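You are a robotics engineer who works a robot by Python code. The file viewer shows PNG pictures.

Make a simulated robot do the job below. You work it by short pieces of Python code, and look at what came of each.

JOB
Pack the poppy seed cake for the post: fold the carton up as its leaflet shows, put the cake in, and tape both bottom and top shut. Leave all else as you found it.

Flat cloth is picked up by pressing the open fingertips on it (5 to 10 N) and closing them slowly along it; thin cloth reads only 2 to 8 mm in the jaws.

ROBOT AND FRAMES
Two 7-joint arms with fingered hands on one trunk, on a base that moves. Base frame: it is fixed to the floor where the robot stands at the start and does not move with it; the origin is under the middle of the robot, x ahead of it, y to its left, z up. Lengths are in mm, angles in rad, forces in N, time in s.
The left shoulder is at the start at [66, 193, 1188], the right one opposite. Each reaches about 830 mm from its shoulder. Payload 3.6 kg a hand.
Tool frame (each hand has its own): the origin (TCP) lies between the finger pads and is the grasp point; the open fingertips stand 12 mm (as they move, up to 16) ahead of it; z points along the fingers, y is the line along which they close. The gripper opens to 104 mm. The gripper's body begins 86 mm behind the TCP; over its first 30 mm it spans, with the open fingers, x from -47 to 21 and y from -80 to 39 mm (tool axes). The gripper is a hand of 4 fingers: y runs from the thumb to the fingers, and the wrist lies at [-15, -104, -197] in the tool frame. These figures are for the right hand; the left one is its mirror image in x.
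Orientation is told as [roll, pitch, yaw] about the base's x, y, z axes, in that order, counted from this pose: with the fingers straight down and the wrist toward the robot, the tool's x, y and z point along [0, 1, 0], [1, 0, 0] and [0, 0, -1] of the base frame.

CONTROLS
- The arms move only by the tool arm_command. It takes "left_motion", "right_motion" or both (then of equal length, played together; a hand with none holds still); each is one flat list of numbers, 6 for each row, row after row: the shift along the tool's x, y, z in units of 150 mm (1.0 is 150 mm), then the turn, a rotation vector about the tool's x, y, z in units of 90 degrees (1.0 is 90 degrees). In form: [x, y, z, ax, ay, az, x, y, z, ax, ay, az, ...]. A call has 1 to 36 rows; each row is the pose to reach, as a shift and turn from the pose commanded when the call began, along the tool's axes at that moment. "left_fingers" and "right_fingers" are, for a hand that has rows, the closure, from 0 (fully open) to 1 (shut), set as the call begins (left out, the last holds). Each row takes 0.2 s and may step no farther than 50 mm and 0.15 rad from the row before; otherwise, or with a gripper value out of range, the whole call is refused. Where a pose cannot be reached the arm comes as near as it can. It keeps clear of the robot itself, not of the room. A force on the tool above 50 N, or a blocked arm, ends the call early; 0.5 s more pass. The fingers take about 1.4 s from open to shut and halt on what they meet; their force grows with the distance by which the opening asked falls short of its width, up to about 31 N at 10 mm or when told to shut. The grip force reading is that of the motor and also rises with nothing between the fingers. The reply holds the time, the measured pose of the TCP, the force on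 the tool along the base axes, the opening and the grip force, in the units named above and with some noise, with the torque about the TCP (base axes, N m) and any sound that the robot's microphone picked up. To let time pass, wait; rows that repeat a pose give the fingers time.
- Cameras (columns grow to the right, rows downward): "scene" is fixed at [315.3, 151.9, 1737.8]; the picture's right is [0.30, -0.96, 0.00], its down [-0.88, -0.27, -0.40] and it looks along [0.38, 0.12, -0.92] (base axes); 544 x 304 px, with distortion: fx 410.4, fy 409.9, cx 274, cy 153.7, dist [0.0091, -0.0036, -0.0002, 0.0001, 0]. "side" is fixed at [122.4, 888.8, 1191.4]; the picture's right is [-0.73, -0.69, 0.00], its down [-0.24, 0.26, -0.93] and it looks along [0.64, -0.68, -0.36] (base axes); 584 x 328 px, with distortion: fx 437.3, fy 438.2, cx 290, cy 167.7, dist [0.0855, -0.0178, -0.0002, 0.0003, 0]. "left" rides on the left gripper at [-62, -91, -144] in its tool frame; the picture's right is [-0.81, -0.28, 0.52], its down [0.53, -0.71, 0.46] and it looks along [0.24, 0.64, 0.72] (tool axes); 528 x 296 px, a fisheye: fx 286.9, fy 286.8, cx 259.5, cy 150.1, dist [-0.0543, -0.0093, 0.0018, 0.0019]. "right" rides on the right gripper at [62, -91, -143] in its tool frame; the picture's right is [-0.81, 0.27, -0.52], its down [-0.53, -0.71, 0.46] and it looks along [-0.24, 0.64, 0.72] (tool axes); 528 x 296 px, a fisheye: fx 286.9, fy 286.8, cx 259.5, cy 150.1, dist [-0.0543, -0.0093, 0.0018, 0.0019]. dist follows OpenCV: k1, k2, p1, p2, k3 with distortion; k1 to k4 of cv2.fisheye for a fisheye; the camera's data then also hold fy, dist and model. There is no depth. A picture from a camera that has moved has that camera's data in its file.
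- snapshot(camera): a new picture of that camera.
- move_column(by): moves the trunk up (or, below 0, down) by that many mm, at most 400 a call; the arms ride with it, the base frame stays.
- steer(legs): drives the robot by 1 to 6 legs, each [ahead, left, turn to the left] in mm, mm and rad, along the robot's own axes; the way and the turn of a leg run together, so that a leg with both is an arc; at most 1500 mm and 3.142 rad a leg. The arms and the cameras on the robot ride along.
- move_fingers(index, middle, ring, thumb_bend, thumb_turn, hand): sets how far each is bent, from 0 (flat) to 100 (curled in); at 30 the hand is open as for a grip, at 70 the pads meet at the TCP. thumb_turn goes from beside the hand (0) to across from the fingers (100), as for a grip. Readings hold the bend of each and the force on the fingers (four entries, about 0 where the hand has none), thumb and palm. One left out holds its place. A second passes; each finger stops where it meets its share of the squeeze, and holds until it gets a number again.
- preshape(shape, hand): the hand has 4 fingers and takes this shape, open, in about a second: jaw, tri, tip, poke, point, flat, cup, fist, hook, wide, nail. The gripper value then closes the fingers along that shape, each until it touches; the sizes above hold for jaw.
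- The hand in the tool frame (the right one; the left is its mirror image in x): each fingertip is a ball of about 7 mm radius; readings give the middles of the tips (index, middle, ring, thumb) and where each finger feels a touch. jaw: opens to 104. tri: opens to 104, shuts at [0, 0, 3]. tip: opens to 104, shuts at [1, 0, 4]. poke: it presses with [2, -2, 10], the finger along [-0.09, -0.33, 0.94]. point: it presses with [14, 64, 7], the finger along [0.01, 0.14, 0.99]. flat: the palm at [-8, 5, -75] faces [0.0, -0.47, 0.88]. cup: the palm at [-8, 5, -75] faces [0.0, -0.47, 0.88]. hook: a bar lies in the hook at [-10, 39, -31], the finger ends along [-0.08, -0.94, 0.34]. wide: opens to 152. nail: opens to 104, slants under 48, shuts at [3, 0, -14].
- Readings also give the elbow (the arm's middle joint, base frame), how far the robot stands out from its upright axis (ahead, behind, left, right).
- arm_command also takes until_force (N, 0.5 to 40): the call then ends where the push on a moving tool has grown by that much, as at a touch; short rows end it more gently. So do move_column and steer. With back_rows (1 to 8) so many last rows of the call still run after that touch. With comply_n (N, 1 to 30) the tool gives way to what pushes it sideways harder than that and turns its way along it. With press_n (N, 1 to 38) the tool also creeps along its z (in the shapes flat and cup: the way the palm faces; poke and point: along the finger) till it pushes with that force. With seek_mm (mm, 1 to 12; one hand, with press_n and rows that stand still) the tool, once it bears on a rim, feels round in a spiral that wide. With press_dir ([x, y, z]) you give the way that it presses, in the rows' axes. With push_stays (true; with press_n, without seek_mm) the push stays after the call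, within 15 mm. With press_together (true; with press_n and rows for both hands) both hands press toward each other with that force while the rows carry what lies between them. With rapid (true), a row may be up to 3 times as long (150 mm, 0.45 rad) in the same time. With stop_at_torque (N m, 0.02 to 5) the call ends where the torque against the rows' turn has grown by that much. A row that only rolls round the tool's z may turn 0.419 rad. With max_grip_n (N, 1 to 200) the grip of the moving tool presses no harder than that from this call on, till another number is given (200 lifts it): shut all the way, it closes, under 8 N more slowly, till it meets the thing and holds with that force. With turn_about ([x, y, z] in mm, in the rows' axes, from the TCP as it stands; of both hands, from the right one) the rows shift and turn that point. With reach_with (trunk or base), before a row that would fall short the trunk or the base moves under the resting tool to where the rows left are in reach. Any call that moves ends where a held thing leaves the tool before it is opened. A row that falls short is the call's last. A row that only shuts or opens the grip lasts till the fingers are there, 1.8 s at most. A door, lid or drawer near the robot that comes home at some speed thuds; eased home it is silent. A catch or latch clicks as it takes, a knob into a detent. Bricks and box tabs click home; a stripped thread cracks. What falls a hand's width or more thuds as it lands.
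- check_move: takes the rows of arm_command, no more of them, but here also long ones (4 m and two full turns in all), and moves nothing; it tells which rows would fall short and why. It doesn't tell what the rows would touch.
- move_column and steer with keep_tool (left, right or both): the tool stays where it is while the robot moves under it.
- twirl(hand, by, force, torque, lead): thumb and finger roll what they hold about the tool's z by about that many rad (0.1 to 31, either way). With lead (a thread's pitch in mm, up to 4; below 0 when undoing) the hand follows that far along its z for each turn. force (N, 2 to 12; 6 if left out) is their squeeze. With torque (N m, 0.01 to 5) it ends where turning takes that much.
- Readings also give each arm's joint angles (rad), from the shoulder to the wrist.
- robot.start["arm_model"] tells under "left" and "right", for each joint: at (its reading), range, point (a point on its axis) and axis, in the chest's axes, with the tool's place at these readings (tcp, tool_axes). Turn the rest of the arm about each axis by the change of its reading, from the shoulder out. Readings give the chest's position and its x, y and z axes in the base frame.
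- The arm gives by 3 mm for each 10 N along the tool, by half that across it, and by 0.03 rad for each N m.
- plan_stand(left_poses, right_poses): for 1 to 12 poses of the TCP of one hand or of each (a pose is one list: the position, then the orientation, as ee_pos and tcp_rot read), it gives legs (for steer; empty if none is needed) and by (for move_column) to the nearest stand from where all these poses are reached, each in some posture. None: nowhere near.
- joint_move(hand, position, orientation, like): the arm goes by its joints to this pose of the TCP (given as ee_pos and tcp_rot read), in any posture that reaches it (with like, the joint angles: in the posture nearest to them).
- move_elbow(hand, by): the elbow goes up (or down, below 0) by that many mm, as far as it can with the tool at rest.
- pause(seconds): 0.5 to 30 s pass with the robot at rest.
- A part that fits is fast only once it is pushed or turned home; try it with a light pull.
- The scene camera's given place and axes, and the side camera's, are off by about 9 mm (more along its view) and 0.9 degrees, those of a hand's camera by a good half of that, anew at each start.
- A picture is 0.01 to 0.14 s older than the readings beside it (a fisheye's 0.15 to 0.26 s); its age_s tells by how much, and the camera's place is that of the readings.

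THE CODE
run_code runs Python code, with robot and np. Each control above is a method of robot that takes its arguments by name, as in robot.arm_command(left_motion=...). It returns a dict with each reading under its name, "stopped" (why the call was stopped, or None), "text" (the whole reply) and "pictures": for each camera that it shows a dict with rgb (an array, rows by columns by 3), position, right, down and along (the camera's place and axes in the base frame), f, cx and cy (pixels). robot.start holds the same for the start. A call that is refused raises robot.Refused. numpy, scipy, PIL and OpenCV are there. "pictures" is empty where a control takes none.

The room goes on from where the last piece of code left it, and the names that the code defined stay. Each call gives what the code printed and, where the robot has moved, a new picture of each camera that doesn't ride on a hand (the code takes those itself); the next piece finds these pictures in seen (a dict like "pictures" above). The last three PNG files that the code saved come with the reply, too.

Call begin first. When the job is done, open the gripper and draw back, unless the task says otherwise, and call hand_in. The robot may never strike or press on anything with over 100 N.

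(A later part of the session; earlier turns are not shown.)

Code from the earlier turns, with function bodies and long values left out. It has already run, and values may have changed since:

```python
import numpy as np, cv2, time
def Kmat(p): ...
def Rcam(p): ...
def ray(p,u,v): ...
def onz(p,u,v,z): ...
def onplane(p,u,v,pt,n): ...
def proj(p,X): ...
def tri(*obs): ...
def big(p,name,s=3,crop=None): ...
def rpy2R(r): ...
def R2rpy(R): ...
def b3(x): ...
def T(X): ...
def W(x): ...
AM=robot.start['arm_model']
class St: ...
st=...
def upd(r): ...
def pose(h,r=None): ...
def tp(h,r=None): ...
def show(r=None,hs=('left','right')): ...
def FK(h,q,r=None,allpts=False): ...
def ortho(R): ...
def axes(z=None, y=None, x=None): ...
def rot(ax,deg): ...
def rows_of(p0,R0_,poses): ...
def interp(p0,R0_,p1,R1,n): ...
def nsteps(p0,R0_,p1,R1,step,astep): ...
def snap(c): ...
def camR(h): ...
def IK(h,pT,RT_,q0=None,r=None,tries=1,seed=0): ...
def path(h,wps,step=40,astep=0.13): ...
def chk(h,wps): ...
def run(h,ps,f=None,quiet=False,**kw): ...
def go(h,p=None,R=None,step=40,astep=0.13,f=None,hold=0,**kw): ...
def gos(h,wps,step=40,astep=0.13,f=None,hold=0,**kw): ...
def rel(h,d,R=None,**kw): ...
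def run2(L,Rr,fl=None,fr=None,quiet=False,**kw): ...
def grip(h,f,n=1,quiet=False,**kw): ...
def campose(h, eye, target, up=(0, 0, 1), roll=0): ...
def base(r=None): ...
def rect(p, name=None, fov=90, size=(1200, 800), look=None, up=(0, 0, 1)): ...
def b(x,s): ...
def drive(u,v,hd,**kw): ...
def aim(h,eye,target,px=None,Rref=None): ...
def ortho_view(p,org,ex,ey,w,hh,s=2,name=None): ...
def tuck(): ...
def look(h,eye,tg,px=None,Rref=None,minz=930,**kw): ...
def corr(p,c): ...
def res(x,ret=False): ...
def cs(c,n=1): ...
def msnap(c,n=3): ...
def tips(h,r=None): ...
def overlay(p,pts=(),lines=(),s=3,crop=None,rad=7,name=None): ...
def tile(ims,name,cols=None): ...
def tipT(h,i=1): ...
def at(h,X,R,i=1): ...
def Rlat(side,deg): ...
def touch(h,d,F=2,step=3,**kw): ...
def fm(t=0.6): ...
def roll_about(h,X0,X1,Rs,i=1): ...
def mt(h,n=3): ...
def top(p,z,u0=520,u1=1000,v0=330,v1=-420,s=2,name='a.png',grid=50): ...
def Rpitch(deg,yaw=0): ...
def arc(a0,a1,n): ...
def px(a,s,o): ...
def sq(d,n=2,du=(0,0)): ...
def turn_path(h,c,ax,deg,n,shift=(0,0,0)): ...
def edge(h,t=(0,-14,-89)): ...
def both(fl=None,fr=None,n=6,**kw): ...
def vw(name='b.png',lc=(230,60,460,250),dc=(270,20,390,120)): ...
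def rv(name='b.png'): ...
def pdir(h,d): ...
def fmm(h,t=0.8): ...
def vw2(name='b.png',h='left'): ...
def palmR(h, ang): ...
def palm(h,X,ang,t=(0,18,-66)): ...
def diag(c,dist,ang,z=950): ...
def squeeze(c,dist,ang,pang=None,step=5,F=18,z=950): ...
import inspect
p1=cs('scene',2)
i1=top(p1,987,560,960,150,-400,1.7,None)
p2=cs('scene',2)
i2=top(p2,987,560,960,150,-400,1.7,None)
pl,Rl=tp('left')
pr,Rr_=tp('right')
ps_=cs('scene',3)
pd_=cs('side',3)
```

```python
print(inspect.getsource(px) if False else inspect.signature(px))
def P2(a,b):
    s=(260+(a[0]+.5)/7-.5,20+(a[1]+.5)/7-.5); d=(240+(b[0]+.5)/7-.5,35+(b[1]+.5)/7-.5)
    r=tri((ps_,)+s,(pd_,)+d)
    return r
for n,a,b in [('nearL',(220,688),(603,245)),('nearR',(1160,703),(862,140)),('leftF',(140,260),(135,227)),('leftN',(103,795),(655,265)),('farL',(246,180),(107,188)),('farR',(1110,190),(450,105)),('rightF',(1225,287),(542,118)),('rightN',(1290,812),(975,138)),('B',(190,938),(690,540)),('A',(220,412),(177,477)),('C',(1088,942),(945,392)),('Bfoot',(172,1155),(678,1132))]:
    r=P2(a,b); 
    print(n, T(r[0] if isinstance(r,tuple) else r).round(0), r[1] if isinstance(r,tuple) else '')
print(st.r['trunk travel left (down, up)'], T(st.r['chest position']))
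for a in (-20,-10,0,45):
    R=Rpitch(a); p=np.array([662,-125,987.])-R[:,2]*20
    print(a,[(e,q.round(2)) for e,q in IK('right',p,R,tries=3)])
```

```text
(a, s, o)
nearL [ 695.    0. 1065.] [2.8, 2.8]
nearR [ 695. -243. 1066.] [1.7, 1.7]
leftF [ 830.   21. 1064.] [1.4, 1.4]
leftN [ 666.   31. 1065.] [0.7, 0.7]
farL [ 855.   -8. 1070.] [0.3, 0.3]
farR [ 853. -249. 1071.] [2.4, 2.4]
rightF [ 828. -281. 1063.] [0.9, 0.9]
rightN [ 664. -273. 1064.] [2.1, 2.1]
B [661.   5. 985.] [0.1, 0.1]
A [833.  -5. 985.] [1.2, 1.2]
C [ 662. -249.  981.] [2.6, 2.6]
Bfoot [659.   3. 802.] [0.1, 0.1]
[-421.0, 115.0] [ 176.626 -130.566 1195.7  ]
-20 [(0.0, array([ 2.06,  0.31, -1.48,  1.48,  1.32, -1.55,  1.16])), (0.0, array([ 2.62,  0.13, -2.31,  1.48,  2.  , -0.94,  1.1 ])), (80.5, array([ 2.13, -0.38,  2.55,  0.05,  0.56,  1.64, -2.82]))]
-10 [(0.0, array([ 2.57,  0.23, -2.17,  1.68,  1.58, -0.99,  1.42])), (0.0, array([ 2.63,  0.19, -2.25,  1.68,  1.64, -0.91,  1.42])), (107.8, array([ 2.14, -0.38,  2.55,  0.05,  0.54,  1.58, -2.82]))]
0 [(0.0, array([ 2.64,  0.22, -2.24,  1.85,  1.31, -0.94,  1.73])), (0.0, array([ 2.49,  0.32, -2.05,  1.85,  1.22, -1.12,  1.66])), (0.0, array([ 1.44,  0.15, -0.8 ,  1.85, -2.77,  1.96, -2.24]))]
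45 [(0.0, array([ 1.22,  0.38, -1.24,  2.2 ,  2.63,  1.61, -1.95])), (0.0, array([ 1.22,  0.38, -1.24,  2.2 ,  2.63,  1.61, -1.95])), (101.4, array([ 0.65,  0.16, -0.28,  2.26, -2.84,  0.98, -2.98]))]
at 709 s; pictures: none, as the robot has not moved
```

```python
print(np.array(st.r['chest axes']).round(3), base())
def vr(u,v,hd=0,dz=0):
    b,h0=base(); c=T(st.r['chest position']); Rz=rot([0,0,1],np.degrees(hd-h0))
    c2=np.r_[u,v,0]+Rz@(c-np.r_[b,0])+[0,0,dz]
    r=dict(st.r); r['chest position']=list(W(c2)); r['chest axes']=(Rz@np.array(st.r['chest axes']).T).T.tolist(); return r
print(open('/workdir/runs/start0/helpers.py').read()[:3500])
for u,dz in ((30,0),(30,100),(-20,100)):
  r=vr(u,-130,0,dz); q=st.r['right_joint angles']; print(u,dz)
  for a in (0,20,40,60):
    R=Rpitch(a); p=np.array([662,-125,987.])+rot([0,1,0],23-a)@np.array([0,0,35.])
    e,q=IK('right',p,R,q0=q,r=r)[0]; print(a,e,q.round(2))
```

```text
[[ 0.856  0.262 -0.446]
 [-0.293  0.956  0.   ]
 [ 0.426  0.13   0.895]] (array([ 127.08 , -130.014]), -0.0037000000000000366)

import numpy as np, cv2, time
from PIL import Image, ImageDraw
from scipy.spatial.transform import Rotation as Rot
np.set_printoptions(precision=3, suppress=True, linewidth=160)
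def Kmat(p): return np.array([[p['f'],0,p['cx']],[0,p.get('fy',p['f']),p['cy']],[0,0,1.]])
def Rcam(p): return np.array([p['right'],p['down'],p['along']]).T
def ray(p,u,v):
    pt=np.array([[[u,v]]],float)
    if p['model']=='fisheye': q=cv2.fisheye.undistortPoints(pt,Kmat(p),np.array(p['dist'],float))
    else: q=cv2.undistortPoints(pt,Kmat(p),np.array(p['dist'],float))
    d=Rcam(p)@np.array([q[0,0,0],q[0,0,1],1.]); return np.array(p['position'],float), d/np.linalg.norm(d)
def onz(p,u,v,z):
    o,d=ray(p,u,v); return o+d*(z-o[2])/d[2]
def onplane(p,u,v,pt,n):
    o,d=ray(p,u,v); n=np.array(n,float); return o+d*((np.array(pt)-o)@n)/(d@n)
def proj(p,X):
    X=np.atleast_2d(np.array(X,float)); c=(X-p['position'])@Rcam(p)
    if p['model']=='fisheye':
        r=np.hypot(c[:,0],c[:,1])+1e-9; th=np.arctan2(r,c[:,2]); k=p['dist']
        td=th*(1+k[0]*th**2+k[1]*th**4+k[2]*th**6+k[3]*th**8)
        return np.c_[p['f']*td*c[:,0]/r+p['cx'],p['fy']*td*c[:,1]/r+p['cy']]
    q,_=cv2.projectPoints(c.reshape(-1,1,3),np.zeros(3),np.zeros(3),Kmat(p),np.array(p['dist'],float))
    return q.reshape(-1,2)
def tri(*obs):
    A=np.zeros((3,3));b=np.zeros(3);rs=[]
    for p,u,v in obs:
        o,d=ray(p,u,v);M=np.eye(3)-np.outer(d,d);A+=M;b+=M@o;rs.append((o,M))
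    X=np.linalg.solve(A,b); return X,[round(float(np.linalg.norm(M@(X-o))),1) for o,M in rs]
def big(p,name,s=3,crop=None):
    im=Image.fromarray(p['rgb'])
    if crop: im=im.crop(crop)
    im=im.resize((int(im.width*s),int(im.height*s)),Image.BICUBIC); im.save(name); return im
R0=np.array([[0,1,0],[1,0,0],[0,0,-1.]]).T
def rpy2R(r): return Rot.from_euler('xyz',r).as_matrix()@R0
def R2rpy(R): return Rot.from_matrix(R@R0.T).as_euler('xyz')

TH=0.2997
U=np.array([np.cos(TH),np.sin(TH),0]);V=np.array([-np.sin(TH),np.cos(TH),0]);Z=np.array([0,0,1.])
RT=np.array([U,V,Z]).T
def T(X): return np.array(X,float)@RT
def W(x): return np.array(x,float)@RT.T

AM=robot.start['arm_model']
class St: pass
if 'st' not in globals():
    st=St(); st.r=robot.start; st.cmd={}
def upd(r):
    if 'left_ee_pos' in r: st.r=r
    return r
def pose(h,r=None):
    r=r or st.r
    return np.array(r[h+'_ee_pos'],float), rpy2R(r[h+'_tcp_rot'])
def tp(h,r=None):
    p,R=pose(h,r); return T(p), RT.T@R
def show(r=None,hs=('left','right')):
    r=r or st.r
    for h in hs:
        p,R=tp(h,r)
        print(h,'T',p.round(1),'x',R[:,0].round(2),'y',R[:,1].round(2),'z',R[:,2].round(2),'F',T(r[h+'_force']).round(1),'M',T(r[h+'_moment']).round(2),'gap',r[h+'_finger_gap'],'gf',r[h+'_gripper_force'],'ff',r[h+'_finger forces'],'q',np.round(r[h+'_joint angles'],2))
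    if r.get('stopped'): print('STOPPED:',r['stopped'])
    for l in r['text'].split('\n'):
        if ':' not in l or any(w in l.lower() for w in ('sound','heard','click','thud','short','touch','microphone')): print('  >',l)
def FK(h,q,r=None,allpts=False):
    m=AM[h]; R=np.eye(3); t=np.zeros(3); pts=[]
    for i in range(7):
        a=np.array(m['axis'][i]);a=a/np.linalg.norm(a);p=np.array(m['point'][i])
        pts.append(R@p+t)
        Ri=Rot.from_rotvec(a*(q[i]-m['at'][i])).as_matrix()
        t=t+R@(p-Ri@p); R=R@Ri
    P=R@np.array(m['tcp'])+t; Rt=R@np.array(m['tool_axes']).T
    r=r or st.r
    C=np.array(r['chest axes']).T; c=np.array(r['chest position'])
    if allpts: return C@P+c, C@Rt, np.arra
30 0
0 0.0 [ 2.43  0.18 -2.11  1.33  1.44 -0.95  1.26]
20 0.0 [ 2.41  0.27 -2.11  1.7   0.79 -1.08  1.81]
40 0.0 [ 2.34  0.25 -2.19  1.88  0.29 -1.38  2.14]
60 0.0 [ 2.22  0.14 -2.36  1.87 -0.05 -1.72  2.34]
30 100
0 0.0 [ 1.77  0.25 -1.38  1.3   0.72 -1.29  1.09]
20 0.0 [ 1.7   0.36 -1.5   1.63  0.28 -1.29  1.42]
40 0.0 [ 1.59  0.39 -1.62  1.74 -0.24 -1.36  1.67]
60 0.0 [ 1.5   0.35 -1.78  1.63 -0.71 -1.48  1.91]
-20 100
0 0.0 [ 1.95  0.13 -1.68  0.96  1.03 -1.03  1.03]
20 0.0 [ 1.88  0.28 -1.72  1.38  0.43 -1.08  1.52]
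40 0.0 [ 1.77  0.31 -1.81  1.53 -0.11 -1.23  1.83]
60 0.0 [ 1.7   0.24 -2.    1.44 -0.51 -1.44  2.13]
at 709 s; pictures: none, as the robot has not moved
```

```python
drive(40,-130,0); r=upd(robot.move_column(by=100)); upd(robot.preshape(shape='jaw',hand='right')); show()
print(T(st.r['chest position']),np.array(st.r['chest axes'])[0],st.r['trunk travel left (down, up)'])
Rg=Rpitch(0); 
wps=[((560,-300,1130),Rpitch(50,45)),((600,-200,1140),Rpitch(25,15)),((678,-125,1110),Rg),((678,-125,1020),Rg)]
for a in (20,40,60): wps.append((np.array([662,-125,987.])+rot([0,1,0],23-a)@np.array([0,0,35.]),Rpitch(a)))
print(chk('right',wps))
```

```text
base (array([  39.779, -131.401]), -0.0007000000000000339) None
left T [ 586.1   88.  1091.8] x [-0. -0. -1.] y [ 0.88  0.47 -0.  ] z [ 0.47 -0.88  0.  ] F [ 1.1 -0.6  0.8] M [0.02 0.02 0.03] gap 96.0 gf 0.1 ff [0.0, 0.1, 0.1, 0.0, 0.0, 0.0] q [ 0.3   0.63 -0.1   1.72  1.65 -0.31  0.6 ]
right T [ 549.1 -323.5 1090.3] x [0. 0. 1.] y [ 0.79 -0.61  0.  ] z [ 0.61  0.79 -0.  ] F [-0.7 -0.4  0.4] M [-0.03 -0.01 -0.02] gap 97.1 gf 0.0 ff [0.0, 0.0, 0.1, 0.0, 0.1, 0.1] q [ 0.39  1.02 -0.67  1.98  2.2   0.45  0.3 ]
[  36.23  -129.677 1303.2  ] [ 0.939  0.291 -0.185] [-521.0, 16.0]
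['every row is in reach']
at 713 s; pictures: scene, side
```

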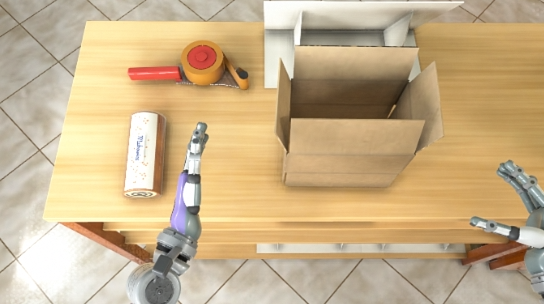

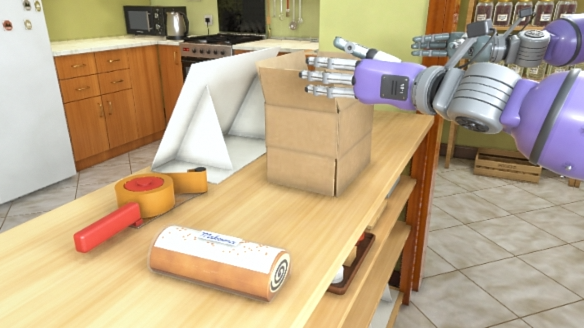

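```python
gos('right',wps[:3],f=0.25); go('right',(679,-125,1018),Rg,step=10,until_force=3)
Lx,Dx=vw2(h='right'); print(st.r['right_elbow'],tips('right'))
```

```text
right T [ 678.9 -125.9 1109.8] x [0.01 1.   0.01] y [ 1.   -0.01  0.  ] z [ 0.    0.01 -1.  ] F [ 0.  -0.2  0.1] M [-0.    0.03  0.  ] gap 75.7 gf 0.1 ff [0.1, 0.0, 0.1, 0.0, 0.0, 0.0] q [ 1.54  0.11 -1.1   1.05  0.68 -1.38  0.82]
right T [ 678.3 -125.9 1019.8] x [-0.  1. -0.] y [1. 0. 0.] z [ 0. -0. -1.] F [-0.5 -0.2 -0.2] M [0.   0.   0.01] gap 75.7 gf 0.1 ff [0.1, 0.0, 0.0, 0.0, 0.0, 0.0] q [ 1.41  0.1  -1.17  1.    0.6  -1.22  0.86]
[435.4, -208.3, 1202.1] [[ 724.282 -119.65  1015.786]
 [ 723.988 -136.851 1015.702]
 [ 723.884 -154.446 1020.12 ]
 [ 630.983 -125.978 1016.206]]
at 724 s; pictures: scene, side, b.png
```

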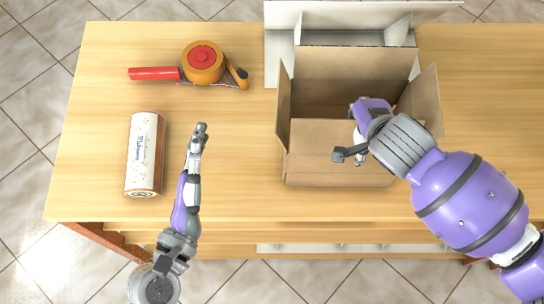

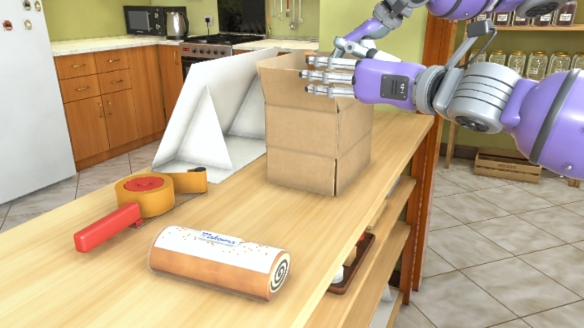

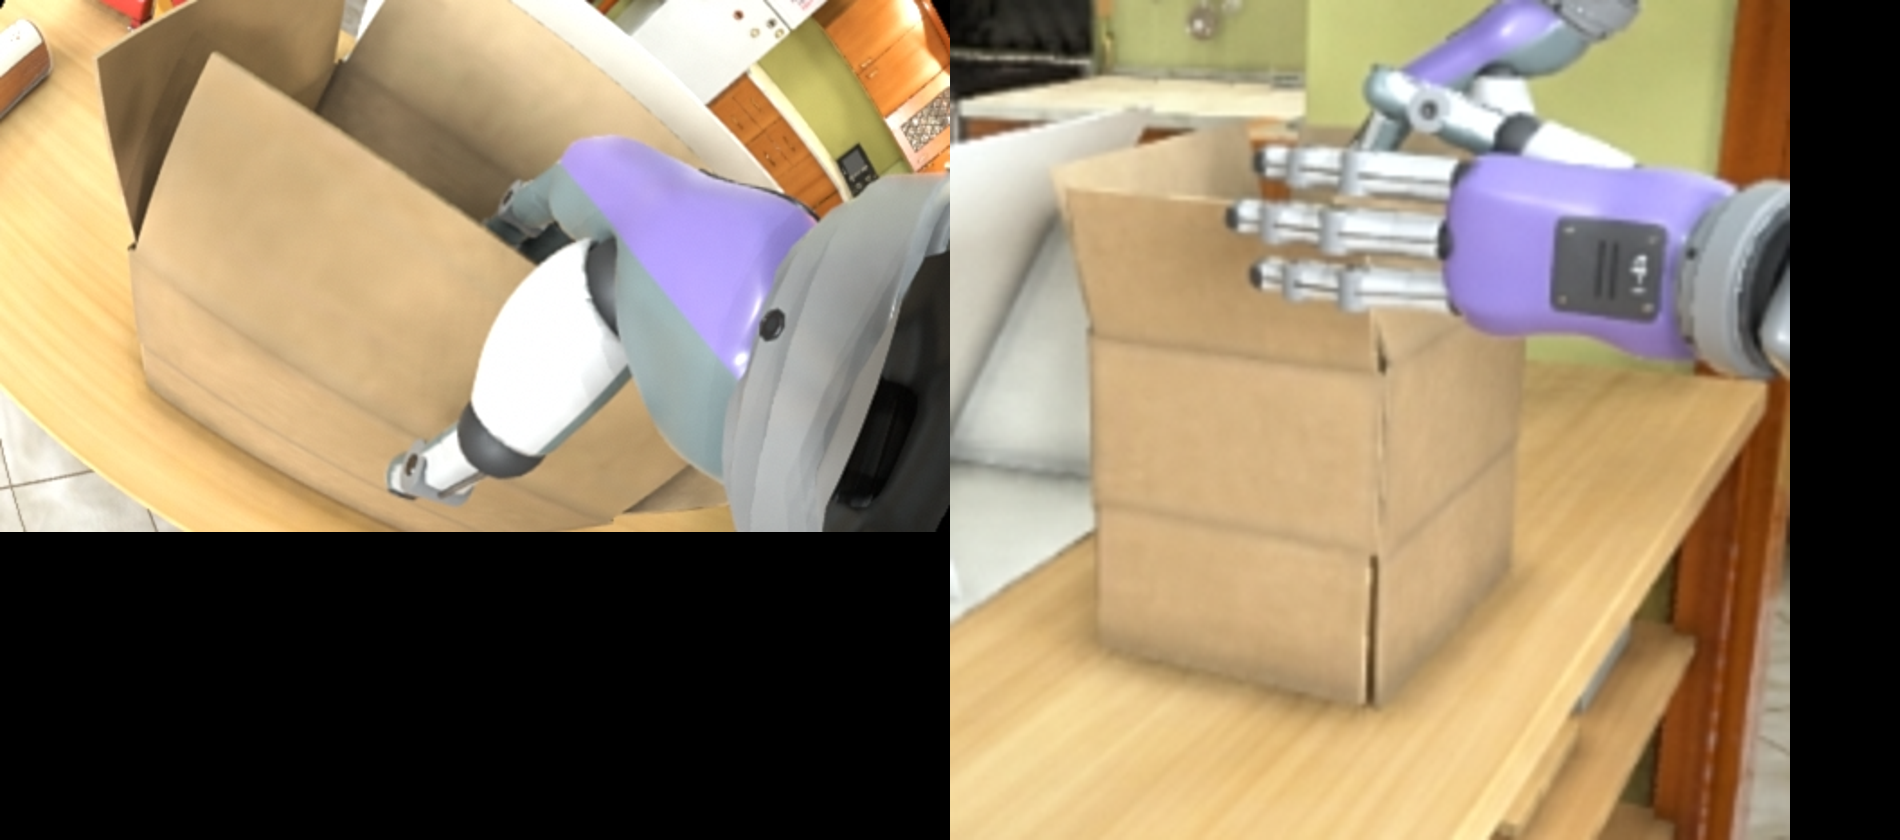

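```python
go('left',(520,170,1150),None,quiet=True)
go('right',(670,-125,1016),Rg,f=0.5,hold=3,quiet=True); r=touch('right',(0,0,-18),F=2.5)
Dx=cs('side',2); overlay(Dx,s=6,crop=(230,0,430,210),name='a.png')
```

```text
right T [ 670.6 -125.8  996.1] x [-0.    1.   -0.01] y [ 1.  0. -0.] z [-0.   -0.01 -1.  ] F [ 0.5 -0.6 -0.3] M [ 0.01 -0.03 -0.01] gap 51.9 gf 0.1 ff [0.7, 0.0, 0.0, 0.0, 0.0, 0.0] q [ 1.36  0.12 -1.18  1.03  0.58 -1.21  0.89]
  > right_touch: [[10.4, 23.2, -68.4], -, -, -]
at 728 s; pictures: scene, side, a.png
```

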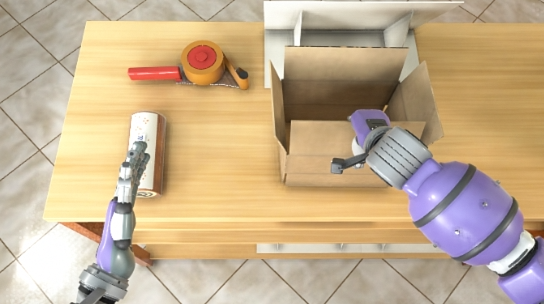

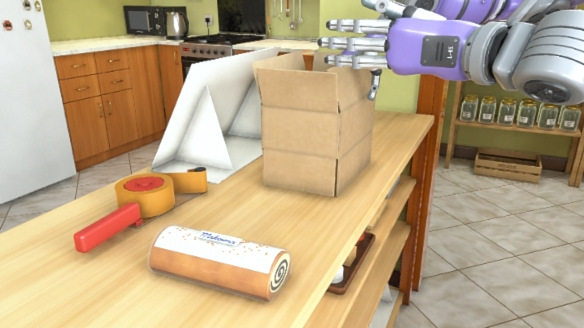

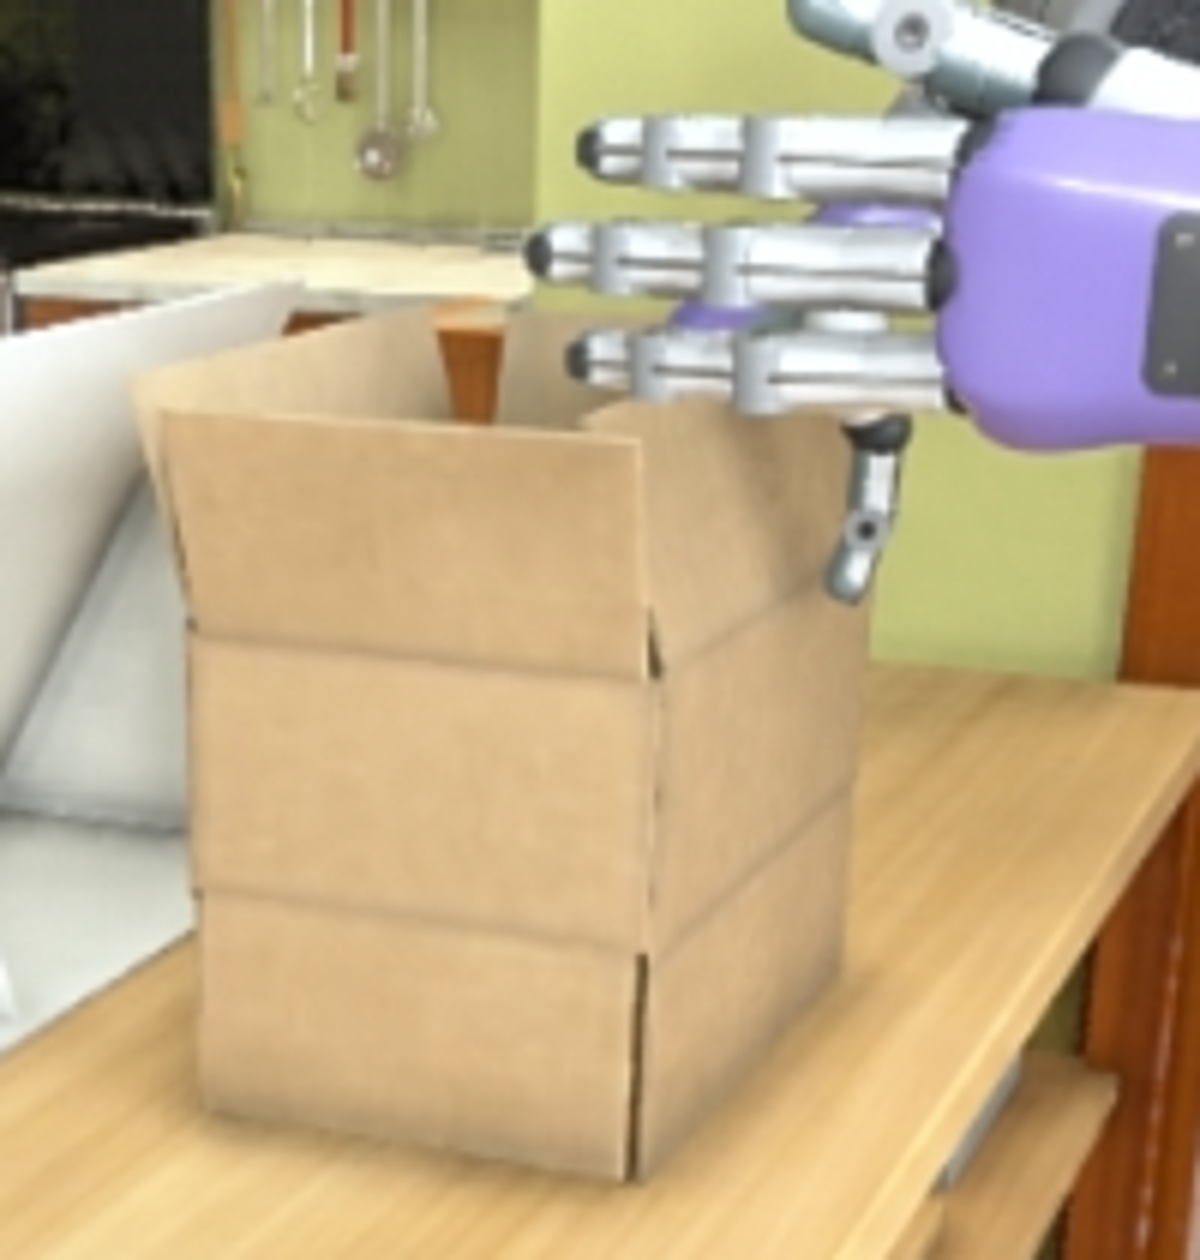

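```python
go('left',(470,200,980),None,quiet=True)
go('right',(669,-125,1002),Rg,step=5,quiet=True); grip('right',1,n=7,max_grip_n=25)
r=upd(robot.arm_command(right_motion=[0.]*6*6,press_n=6,press_dir=pdir('right',(0,0,-1)))); show(r,('right',))
D1=cs('side',2)
r=run('right',turn_path('right',(662,-125,987),[0,1,0],-25,8),press_n=7,press_dir=pdir('right',(0,0,-1)))
D2=cs('side',2); tile([overlay(D,s=4.5,crop=(230,0,430,210)) for D in (D1,D2)],'a.png')
```

```text
right T [ 667.5 -123.9 1003.9] x [-0.01  1.    0.01] y [ 1.    0.01 -0.  ] z [-0.01  0.01 -1.  ] F [0.1 0.1 1. ] M [0.09 0.09 0.09] gap 5.4 gf 25.2 ff [6.9, 11.8, 0.6, 0.1, 19.8, 0.0] q [ 1.37  0.13 -1.17  1.06  0.59 -1.23  0.89]
  > right_touch: [[6.1, 4.5, 1.4], [-11.7, 0.4, 2.9], [-25.7, 0.3, -1.2], [0.7, 0.2, 1.8]]
right T [ 667.8 -123.9 1003.7] x [-0.01  1.    0.01] y [ 1.    0.01 -0.  ] z [-0.    0.01 -1.  ] F [-0.2  0.2  6. ] M [0.09 0.14 0.07] gap 4.1 gf 25.6 ff [6.8, 13.2, 0.5, 0.1, 21.9, 0.1] q [ 1.37  0.13 -1.17  1.06  0.58 -1.22  0.89]
  > right_touch: [[6.6, 4.3, 1.5], [-10.4, 1.2, 3.3], [-26.0, -0.2, -2.5], [-0.2, -0.8, 1.6]]
right T [ 659.1 -123.4 1003.4] x [-0.01  1.   -0.01] y [0.91 0.01 0.42] z [ 0.42 -0.   -0.91] F [-0.3  1.4  6.1] M [-0.09  0.18  0.06] gap 3.7 gf 25.2 ff [6.8, 14.7, 0.2, 0.0, 21.4, 0.0] q [ 1.19  0.27 -1.27  1.44  0.01 -1.15  1.27]
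  > right_touch: [[6.4, 5.6, 0.6], [-10.6, 0.6, 1.9], -, [0.3, -0.7, 1.8]]
at 737 s; pictures: scene, side, a.png
```

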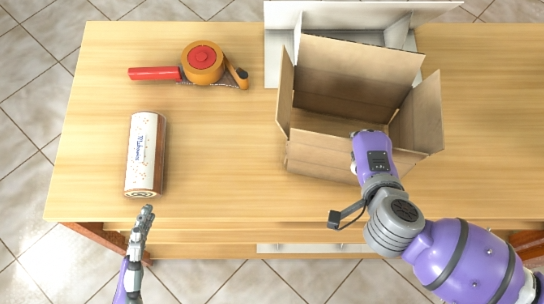

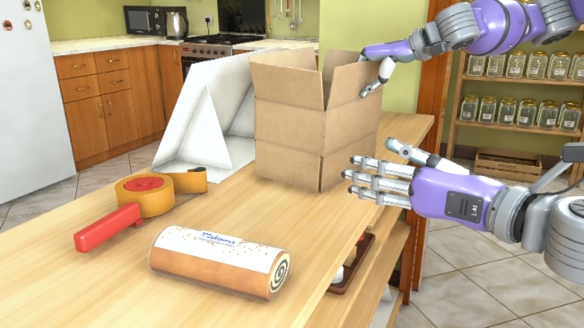

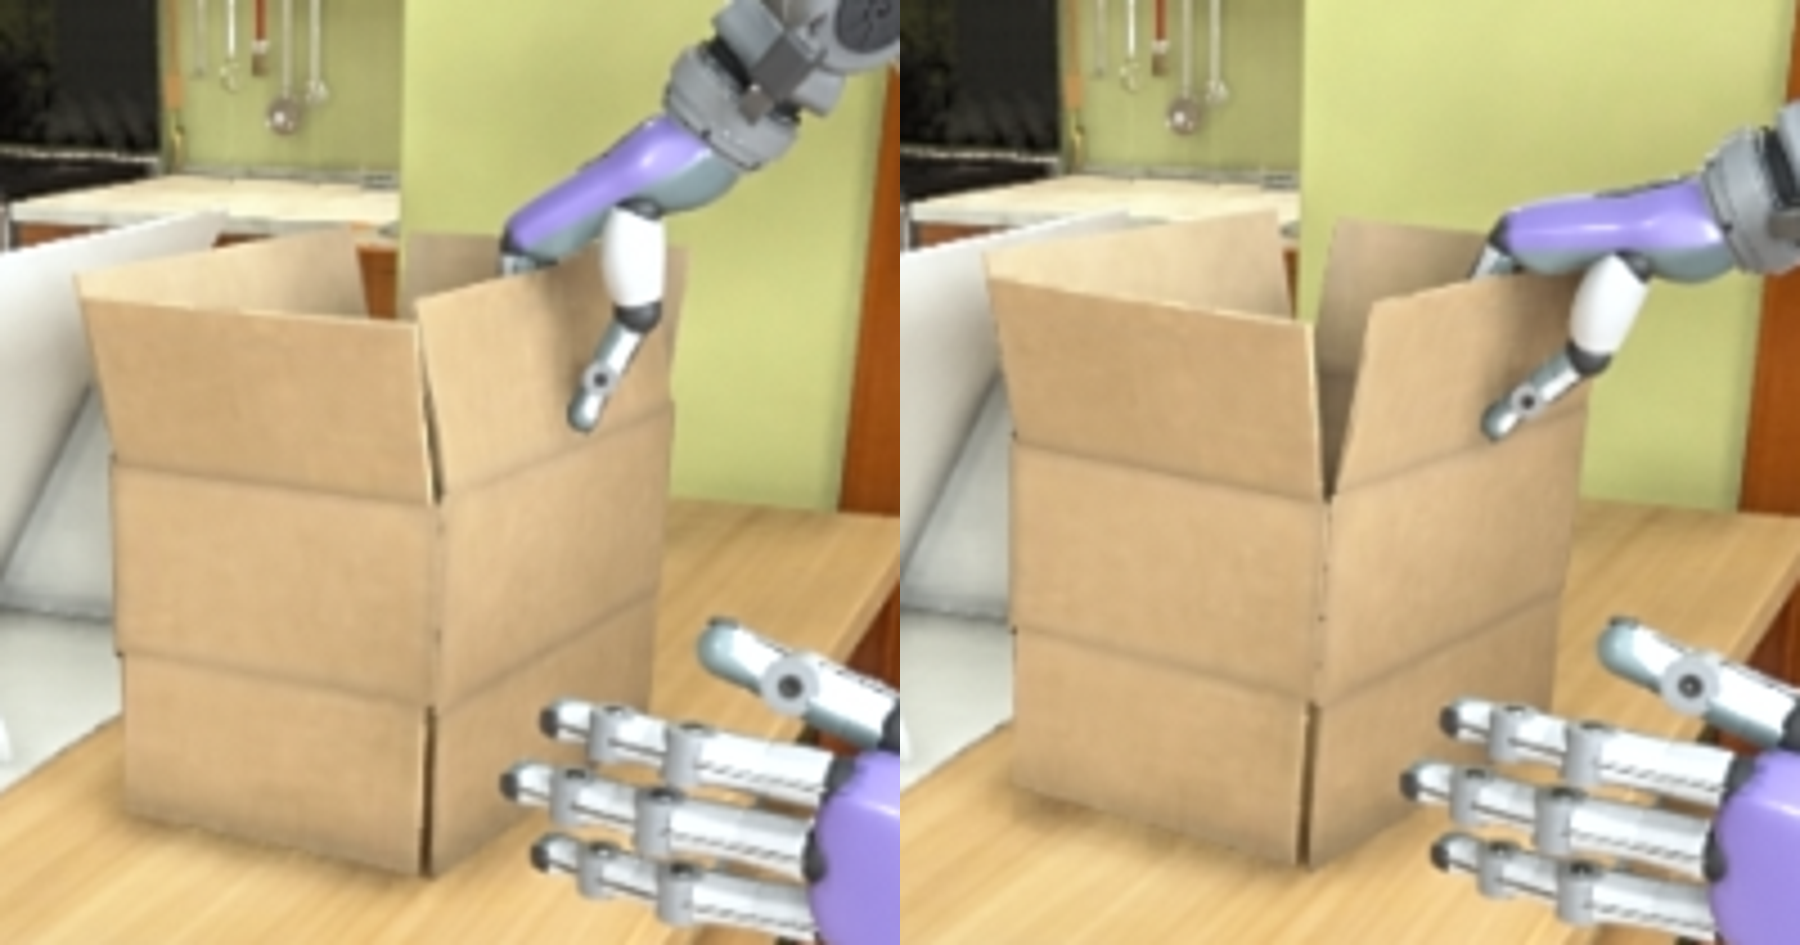

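```python
r=run('right',turn_path('right',(664,-125,988),[0,1,0],-22,8),press_n=8,press_dir=pdir('right',(0,0,-1)))
D1=cs('side',2)
r=run('right',turn_path('right',(664,-125,988),[0,1,0],34,10),press_n=3,press_dir=pdir('right',(0,0,-1)))
D2=cs('side',2); tile([overlay(D,s=4.5,crop=(230,0,430,210)) for D in (D1,D2)],'a.png'); print(fmm('right'))
```

```text
right T [ 655.4 -125.1  994.5] x [-0.    1.   -0.01] y [0.69 0.01 0.73] z [ 0.73 -0.   -0.69] F [-0.5  0.8  0.4] M [-0.03  0.15  0.  ] gap 3.5 gf 24.9 ff [6.9, 14.3, 0.0, 0.0, 21.6, 0.1] q [ 1.03  0.29 -1.34  1.44 -0.61 -1.1   1.61]
  > right_touch: [[6.6, 5.7, 1.5], [-9.0, -0.7, 2.2], -, [-1.3, -2.0, 2.9]]
right T [ 658.  -124.5  994.4] x [-0.01  1.   -0.  ] y [0.97 0.01 0.23] z [ 0.23 -0.   -0.97] F [-2.7 -1.   5.2] M [ 0.01 -0.08  0.01] gap 3.7 gf 25.1 ff [7.7, 16.2, 0.0, 0.1, 23.3, 0.0] q [ 1.22  0.22 -1.18  1.33  0.24 -1.19  1.08]
  > right_touch: [[7.4, 5.9, 2.7], [-6.3, -1.1, 6.2], -, [-0.8, -2.1, 1.9]]
(array([-2. , -0.8,  5.8]), array([-0.02, -0.11, -0.03]), [6.7, 17.0, 0.0, 0.1, 23.4, 0.1])
at 742 s; pictures: scene, side, a.png
```

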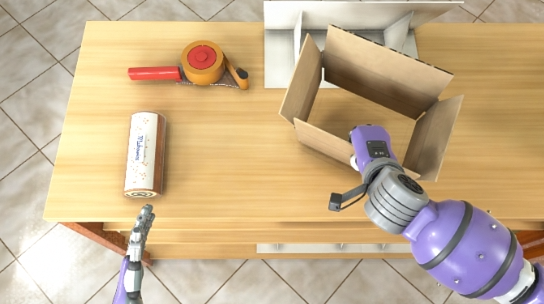

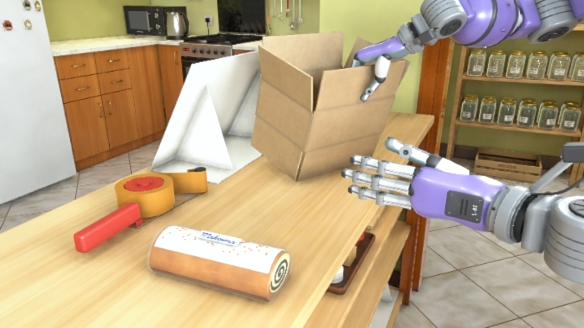

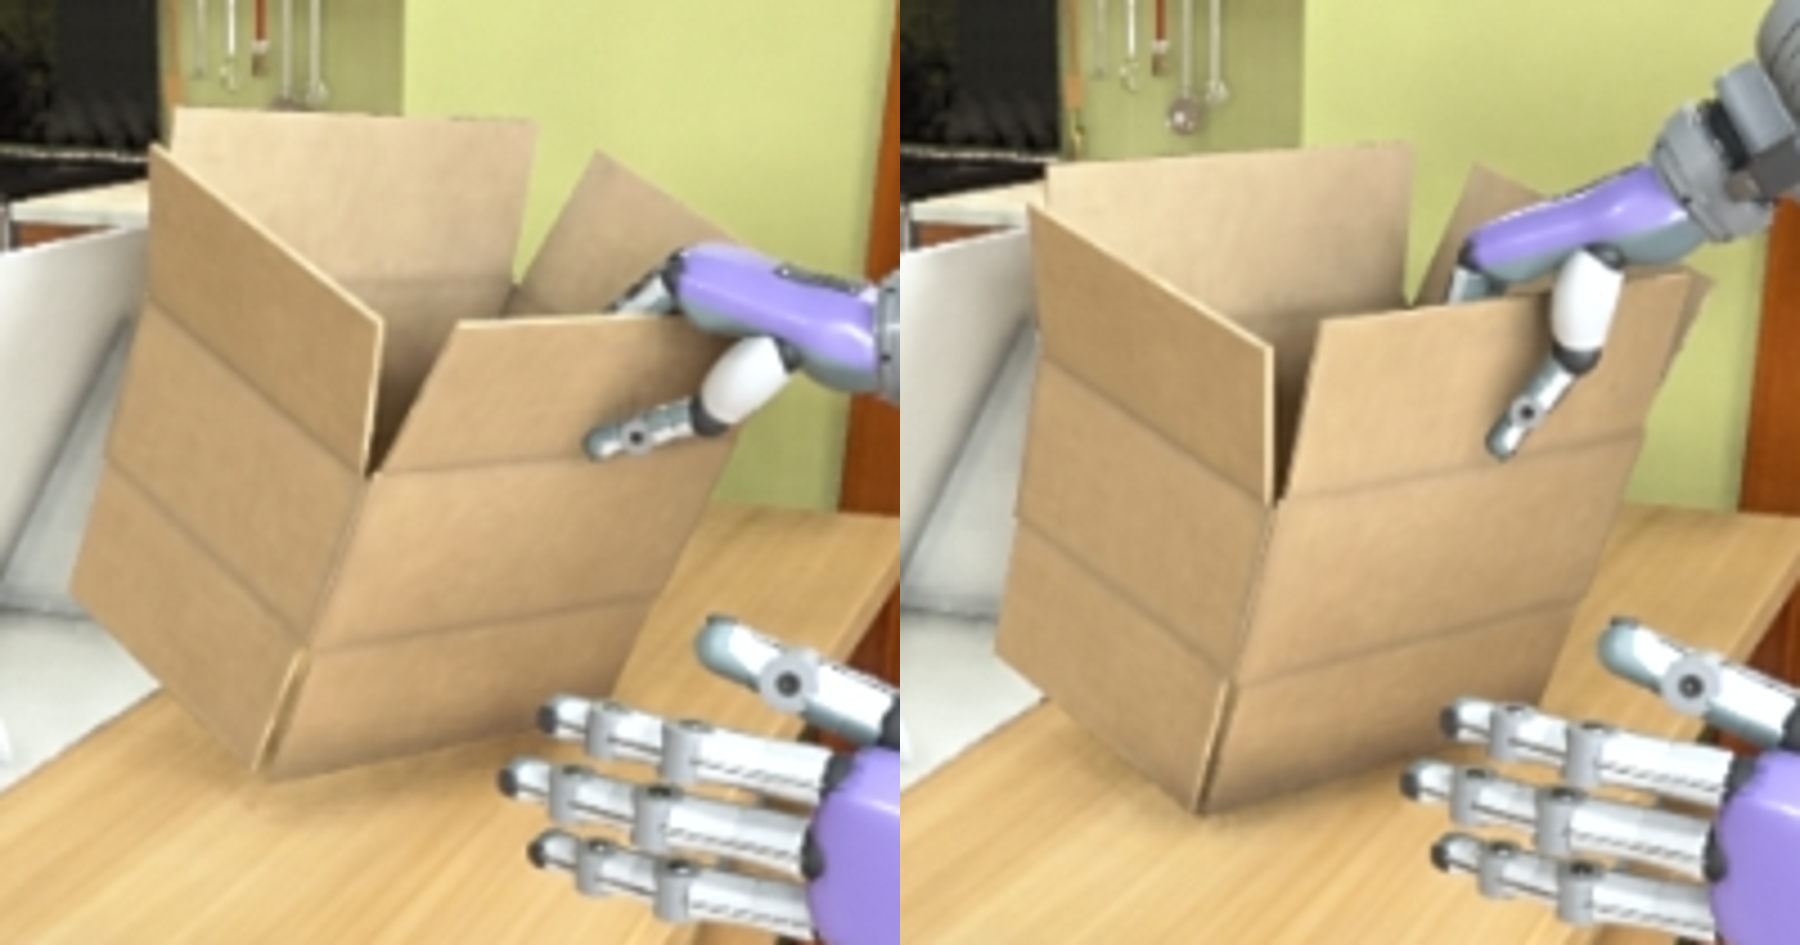

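```python
gos('right',[((660,-125,1008),None,4),((662,-125,1008),Rpitch(2,14),8)],hold=3)
D1=cs('side',2); p1=cs('scene',2)
tile([overlay(D1,s=4.5,crop=(140,0,430,210)),top(p1,800,580,1150,150,-420,1.2,None)],'a.png'); print(fmm('right'))
```

```text
right T [ 661.5 -125.6 1003.5] x [-0.24  0.97  0.01] y [0.97 0.24 0.04] z [ 0.03  0.02 -1.  ] F [-0.3 -0.7  0.7] M [ 0.1  -0.01 -0.06] gap 3.5 gf 25.2 ff [9.5, 12.5, 0.1, 0.0, 21.9, 0.0] q [ 1.32  0.2  -1.12  1.16  0.65 -1.13  0.65]
  > right_touch: [[8.0, 8.2, 3.0], [-8.8, -2.1, 1.4], -, [-1.8, -2.1, 2.4]]
(array([ 0.1, -0.1, -0.4]), array([ 0.12, -0.03, -0.07]), [9.6, 12.6, 0.0, 0.0, 21.9, 0.0])
at 746 s; pictures: scene, side
```

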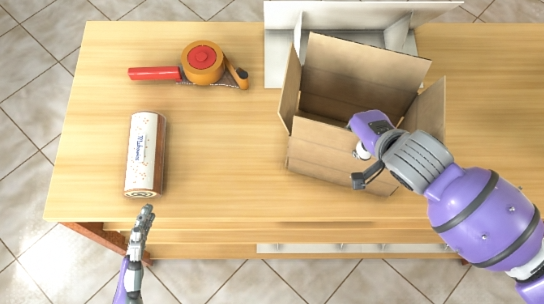

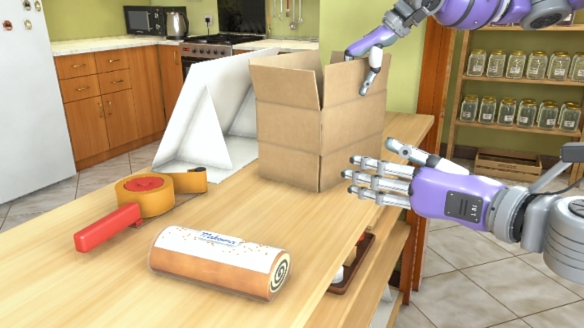

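```python
go('right',(663,-125,1002),Rpitch(0,27),astep=0.05,hold=2)
grip('right',0.45,n=7,quiet=True); rel('right',(0,0,100),step=12,quiet=True); go('right',(560,-330,1150),Rpitch(30,45),quiet=True)
ps_=cs('scene',3); pd_=cs('side',3)
overlay(ps_,s=7,crop=(260,20,470,200),name='a.png'); overlay(pd_,s=7,crop=(240,35,400,210),name='b.png')
```

```text
right T [ 663.7 -125.1 1003.8] x [-0.45  0.89 -0.  ] y [0.89 0.45 0.  ] z [ 0.  0. -1.] F [ 0.6 -1.   2.8] M [ 0.15 -0.06 -0.15] gap 3.0 gf 24.7 ff [13.1, 11.6, 0.0, 0.1, 23.9, 0.0] q [ 1.34  0.2  -1.1   1.06  0.84 -1.05  0.3 ]
  > right_touch: [[8.5, 9.6, 2.5], [-9.1, -2.3, 3.6], -, [-2.0, -2.3, 2.3]]
at 754 s; pictures: scene, side, a.png, b.png
```

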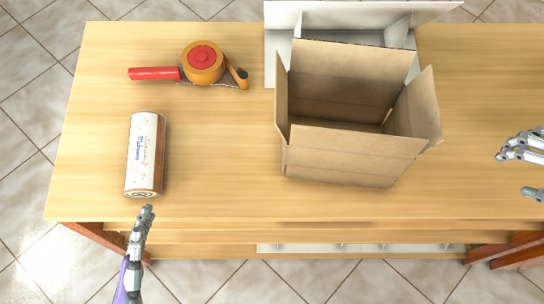

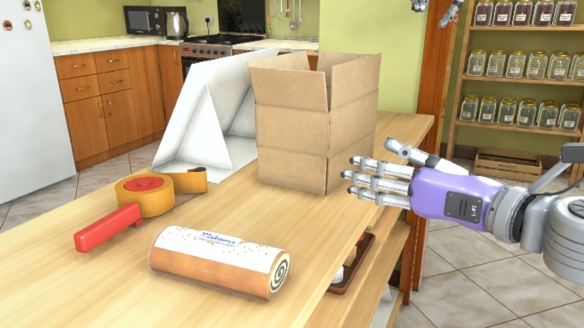

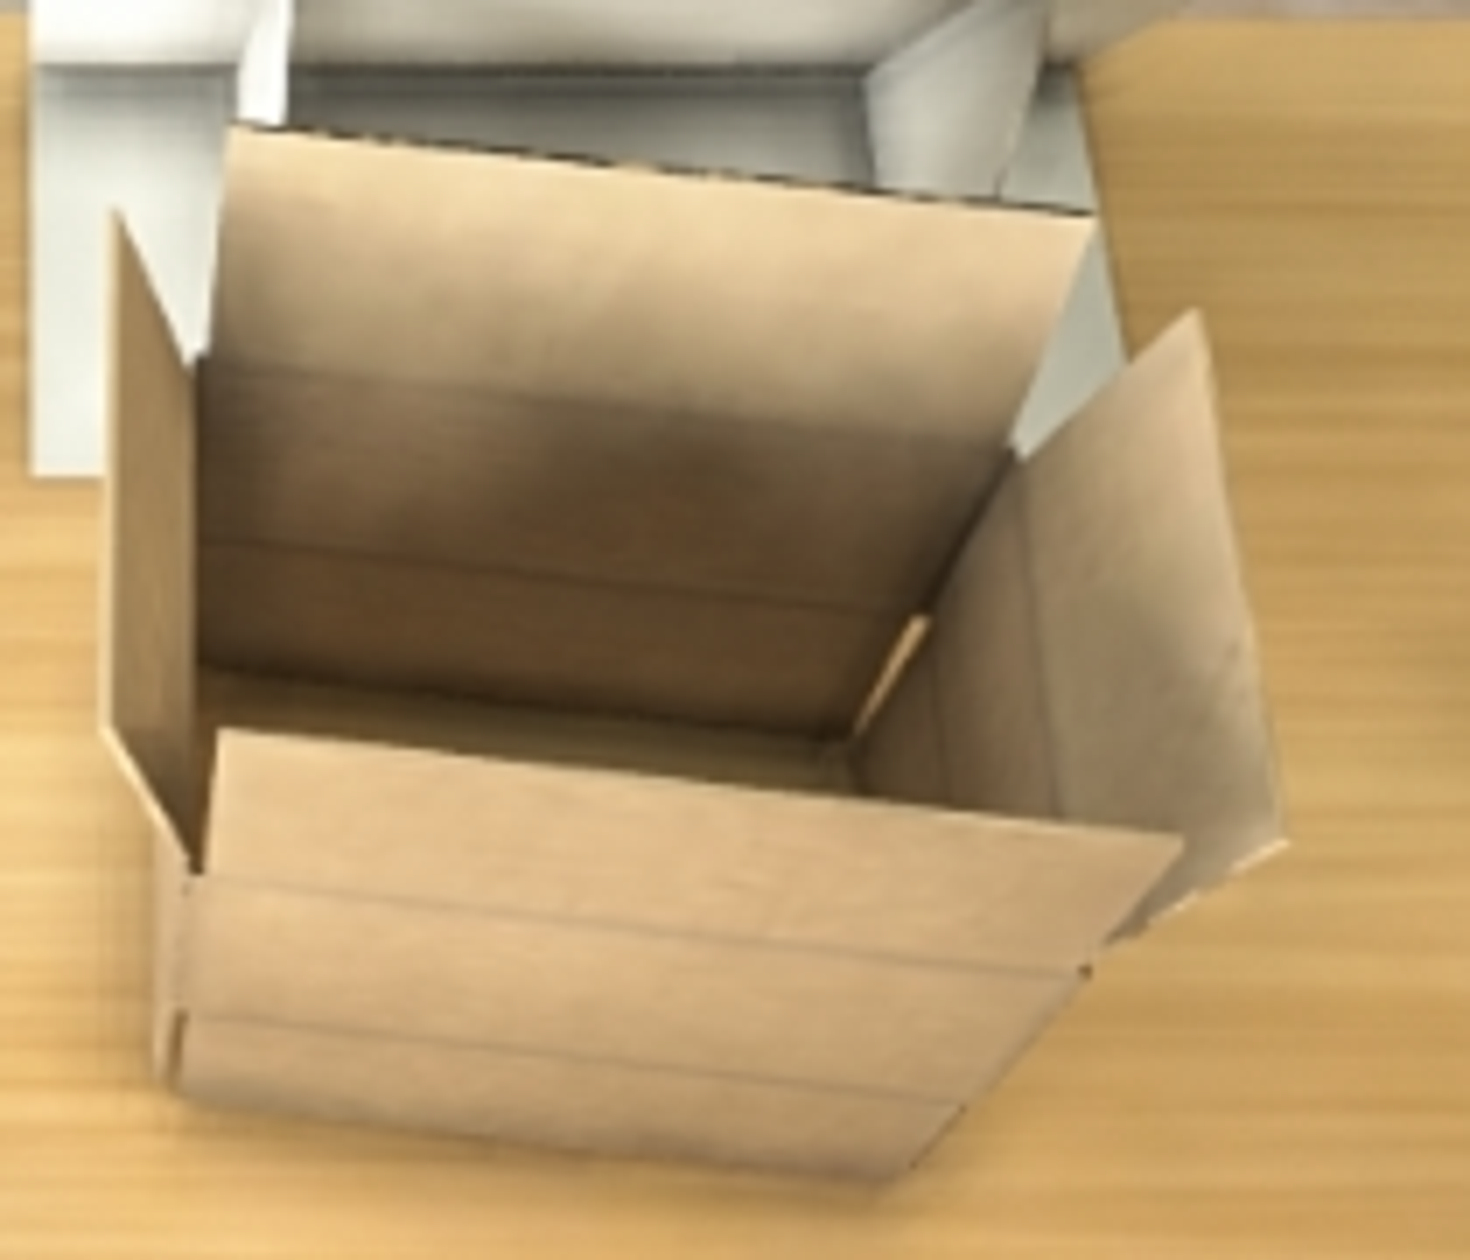

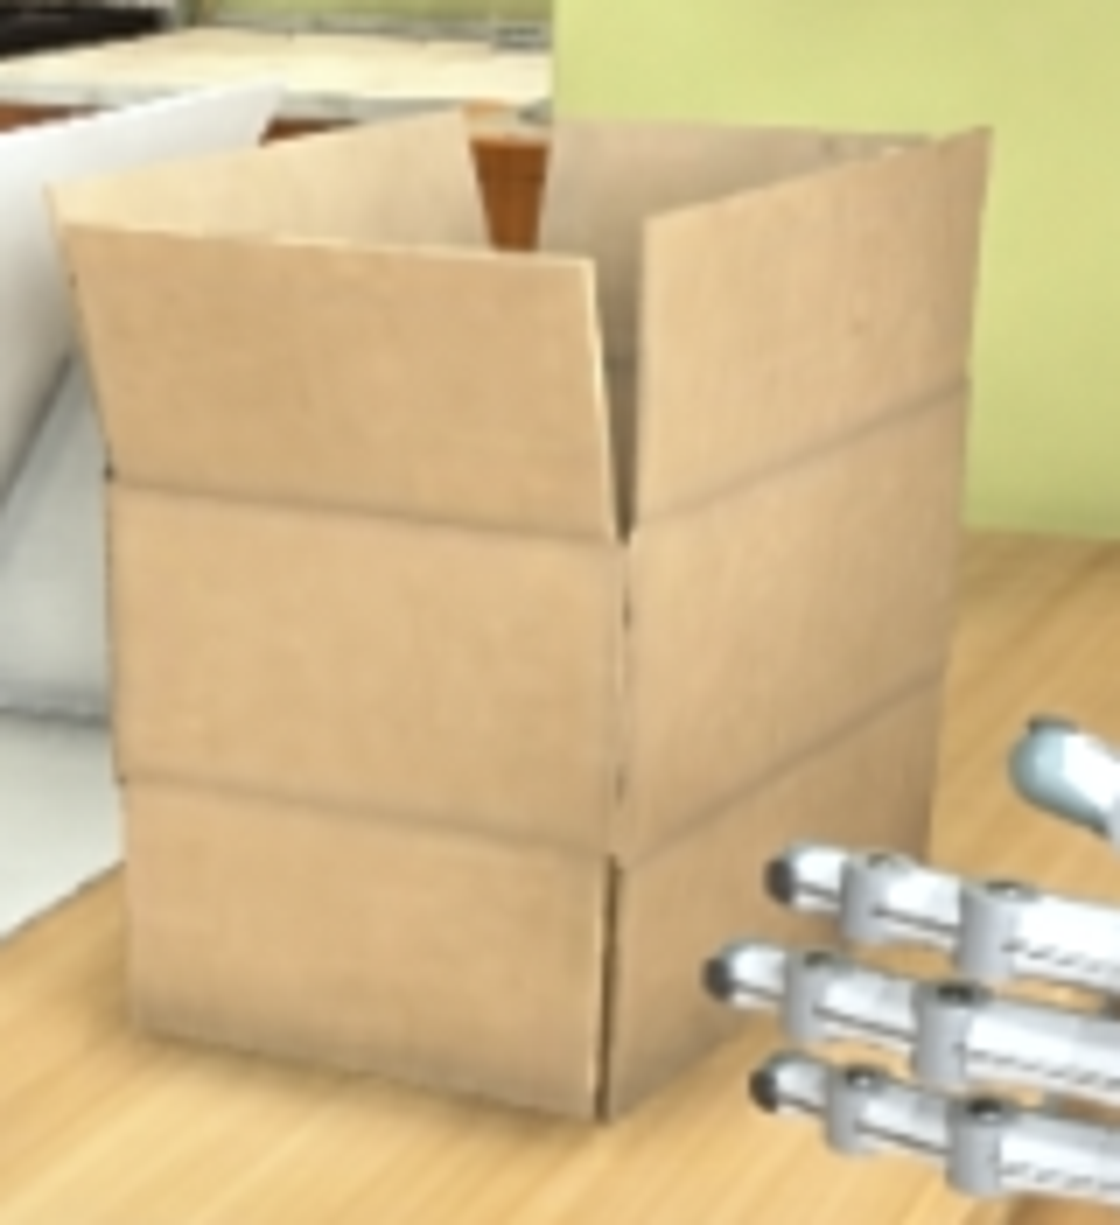

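```python
Q={}
for n,a,b in [('nearL',(220,728),(648,218)),('nearR',(1185,836),(992,127)),('leftF',(115,207),(62,226)),('leftN',(103,730),(593,260)),('farL',(230,122),(46,187)),('farR',(1095,213),(465,105)),('rightF',(1197,307),(553,120)),('B',(192,876),(628,538)),('A',(195,357),(108,472)),('C',(1088,972),(968,378)),('Bfoot',(176,1095),(610,1120))]:
    r=P2(a,b); Q[n]=T(r[0]); print(n,Q[n].round(1),r[1])
Q['D']=T(onz(ps_,260+1017/7-.43,20+450/7-.43,985)); print(Q['D'])
for k in 'ABC': 
    a={'A':(195,357),'B':(192,876),'C':(1088,972)}[k]; Q[k]=T(onz(ps_,260+a[0]/7-.43,20+a[1]/7-.43,985)); print(k,Q[k])
ang=lambda d:np.degrees(np.arctan2(d[1],d[0]))
print(ang(Q['A']-Q['B']),ang(Q['D']-Q['C']),ang(Q['B']-Q['C']),ang(Q['A']-Q['D']),ang(Q['leftF']-Q['leftN']),ang(Q['nearL']-Q['nearR']))
```

```text
nearL [ 680.3    1.1 1072.9] [1.7, 1.7]
nearR [ 651.7 -241.7 1072.3] [3.5, 3.5]
leftF [ 849.6   28.6 1063.9] [0.4, 0.4]
leftN [ 683.8   30.9 1065.4] [1.0, 1.0]
farL [ 874.5   -3.6 1069.7] [0.8, 0.8]
farR [ 844.4 -243.9 1071.6] [2.3, 2.3]
rightF [ 820.2 -271.4 1064. ] [1.3, 1.3]
B [680.6   4.5 983.8] [0.2, 0.2]
A [852.9   2.4 986.5] [0.8, 0.8]
C [ 652.2 -245.4  987.1] [1.2, 1.2]
Bfoot [681.6   1.5 800.4] [0.2, 0.2]
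[ 825.516 -246.429  985.   ]
A [854.778   2.597 985.   ]
B [680.326   4.579 985.   ]
C [ 654.276 -246.086  985.   ]
-0.650943119785904 -0.11492536910144426 84.06688781756262 83.29810442214728 -0.7901630252994596 83.27646020489152
at 754 s; pictures: none, as the robot has not moved
```

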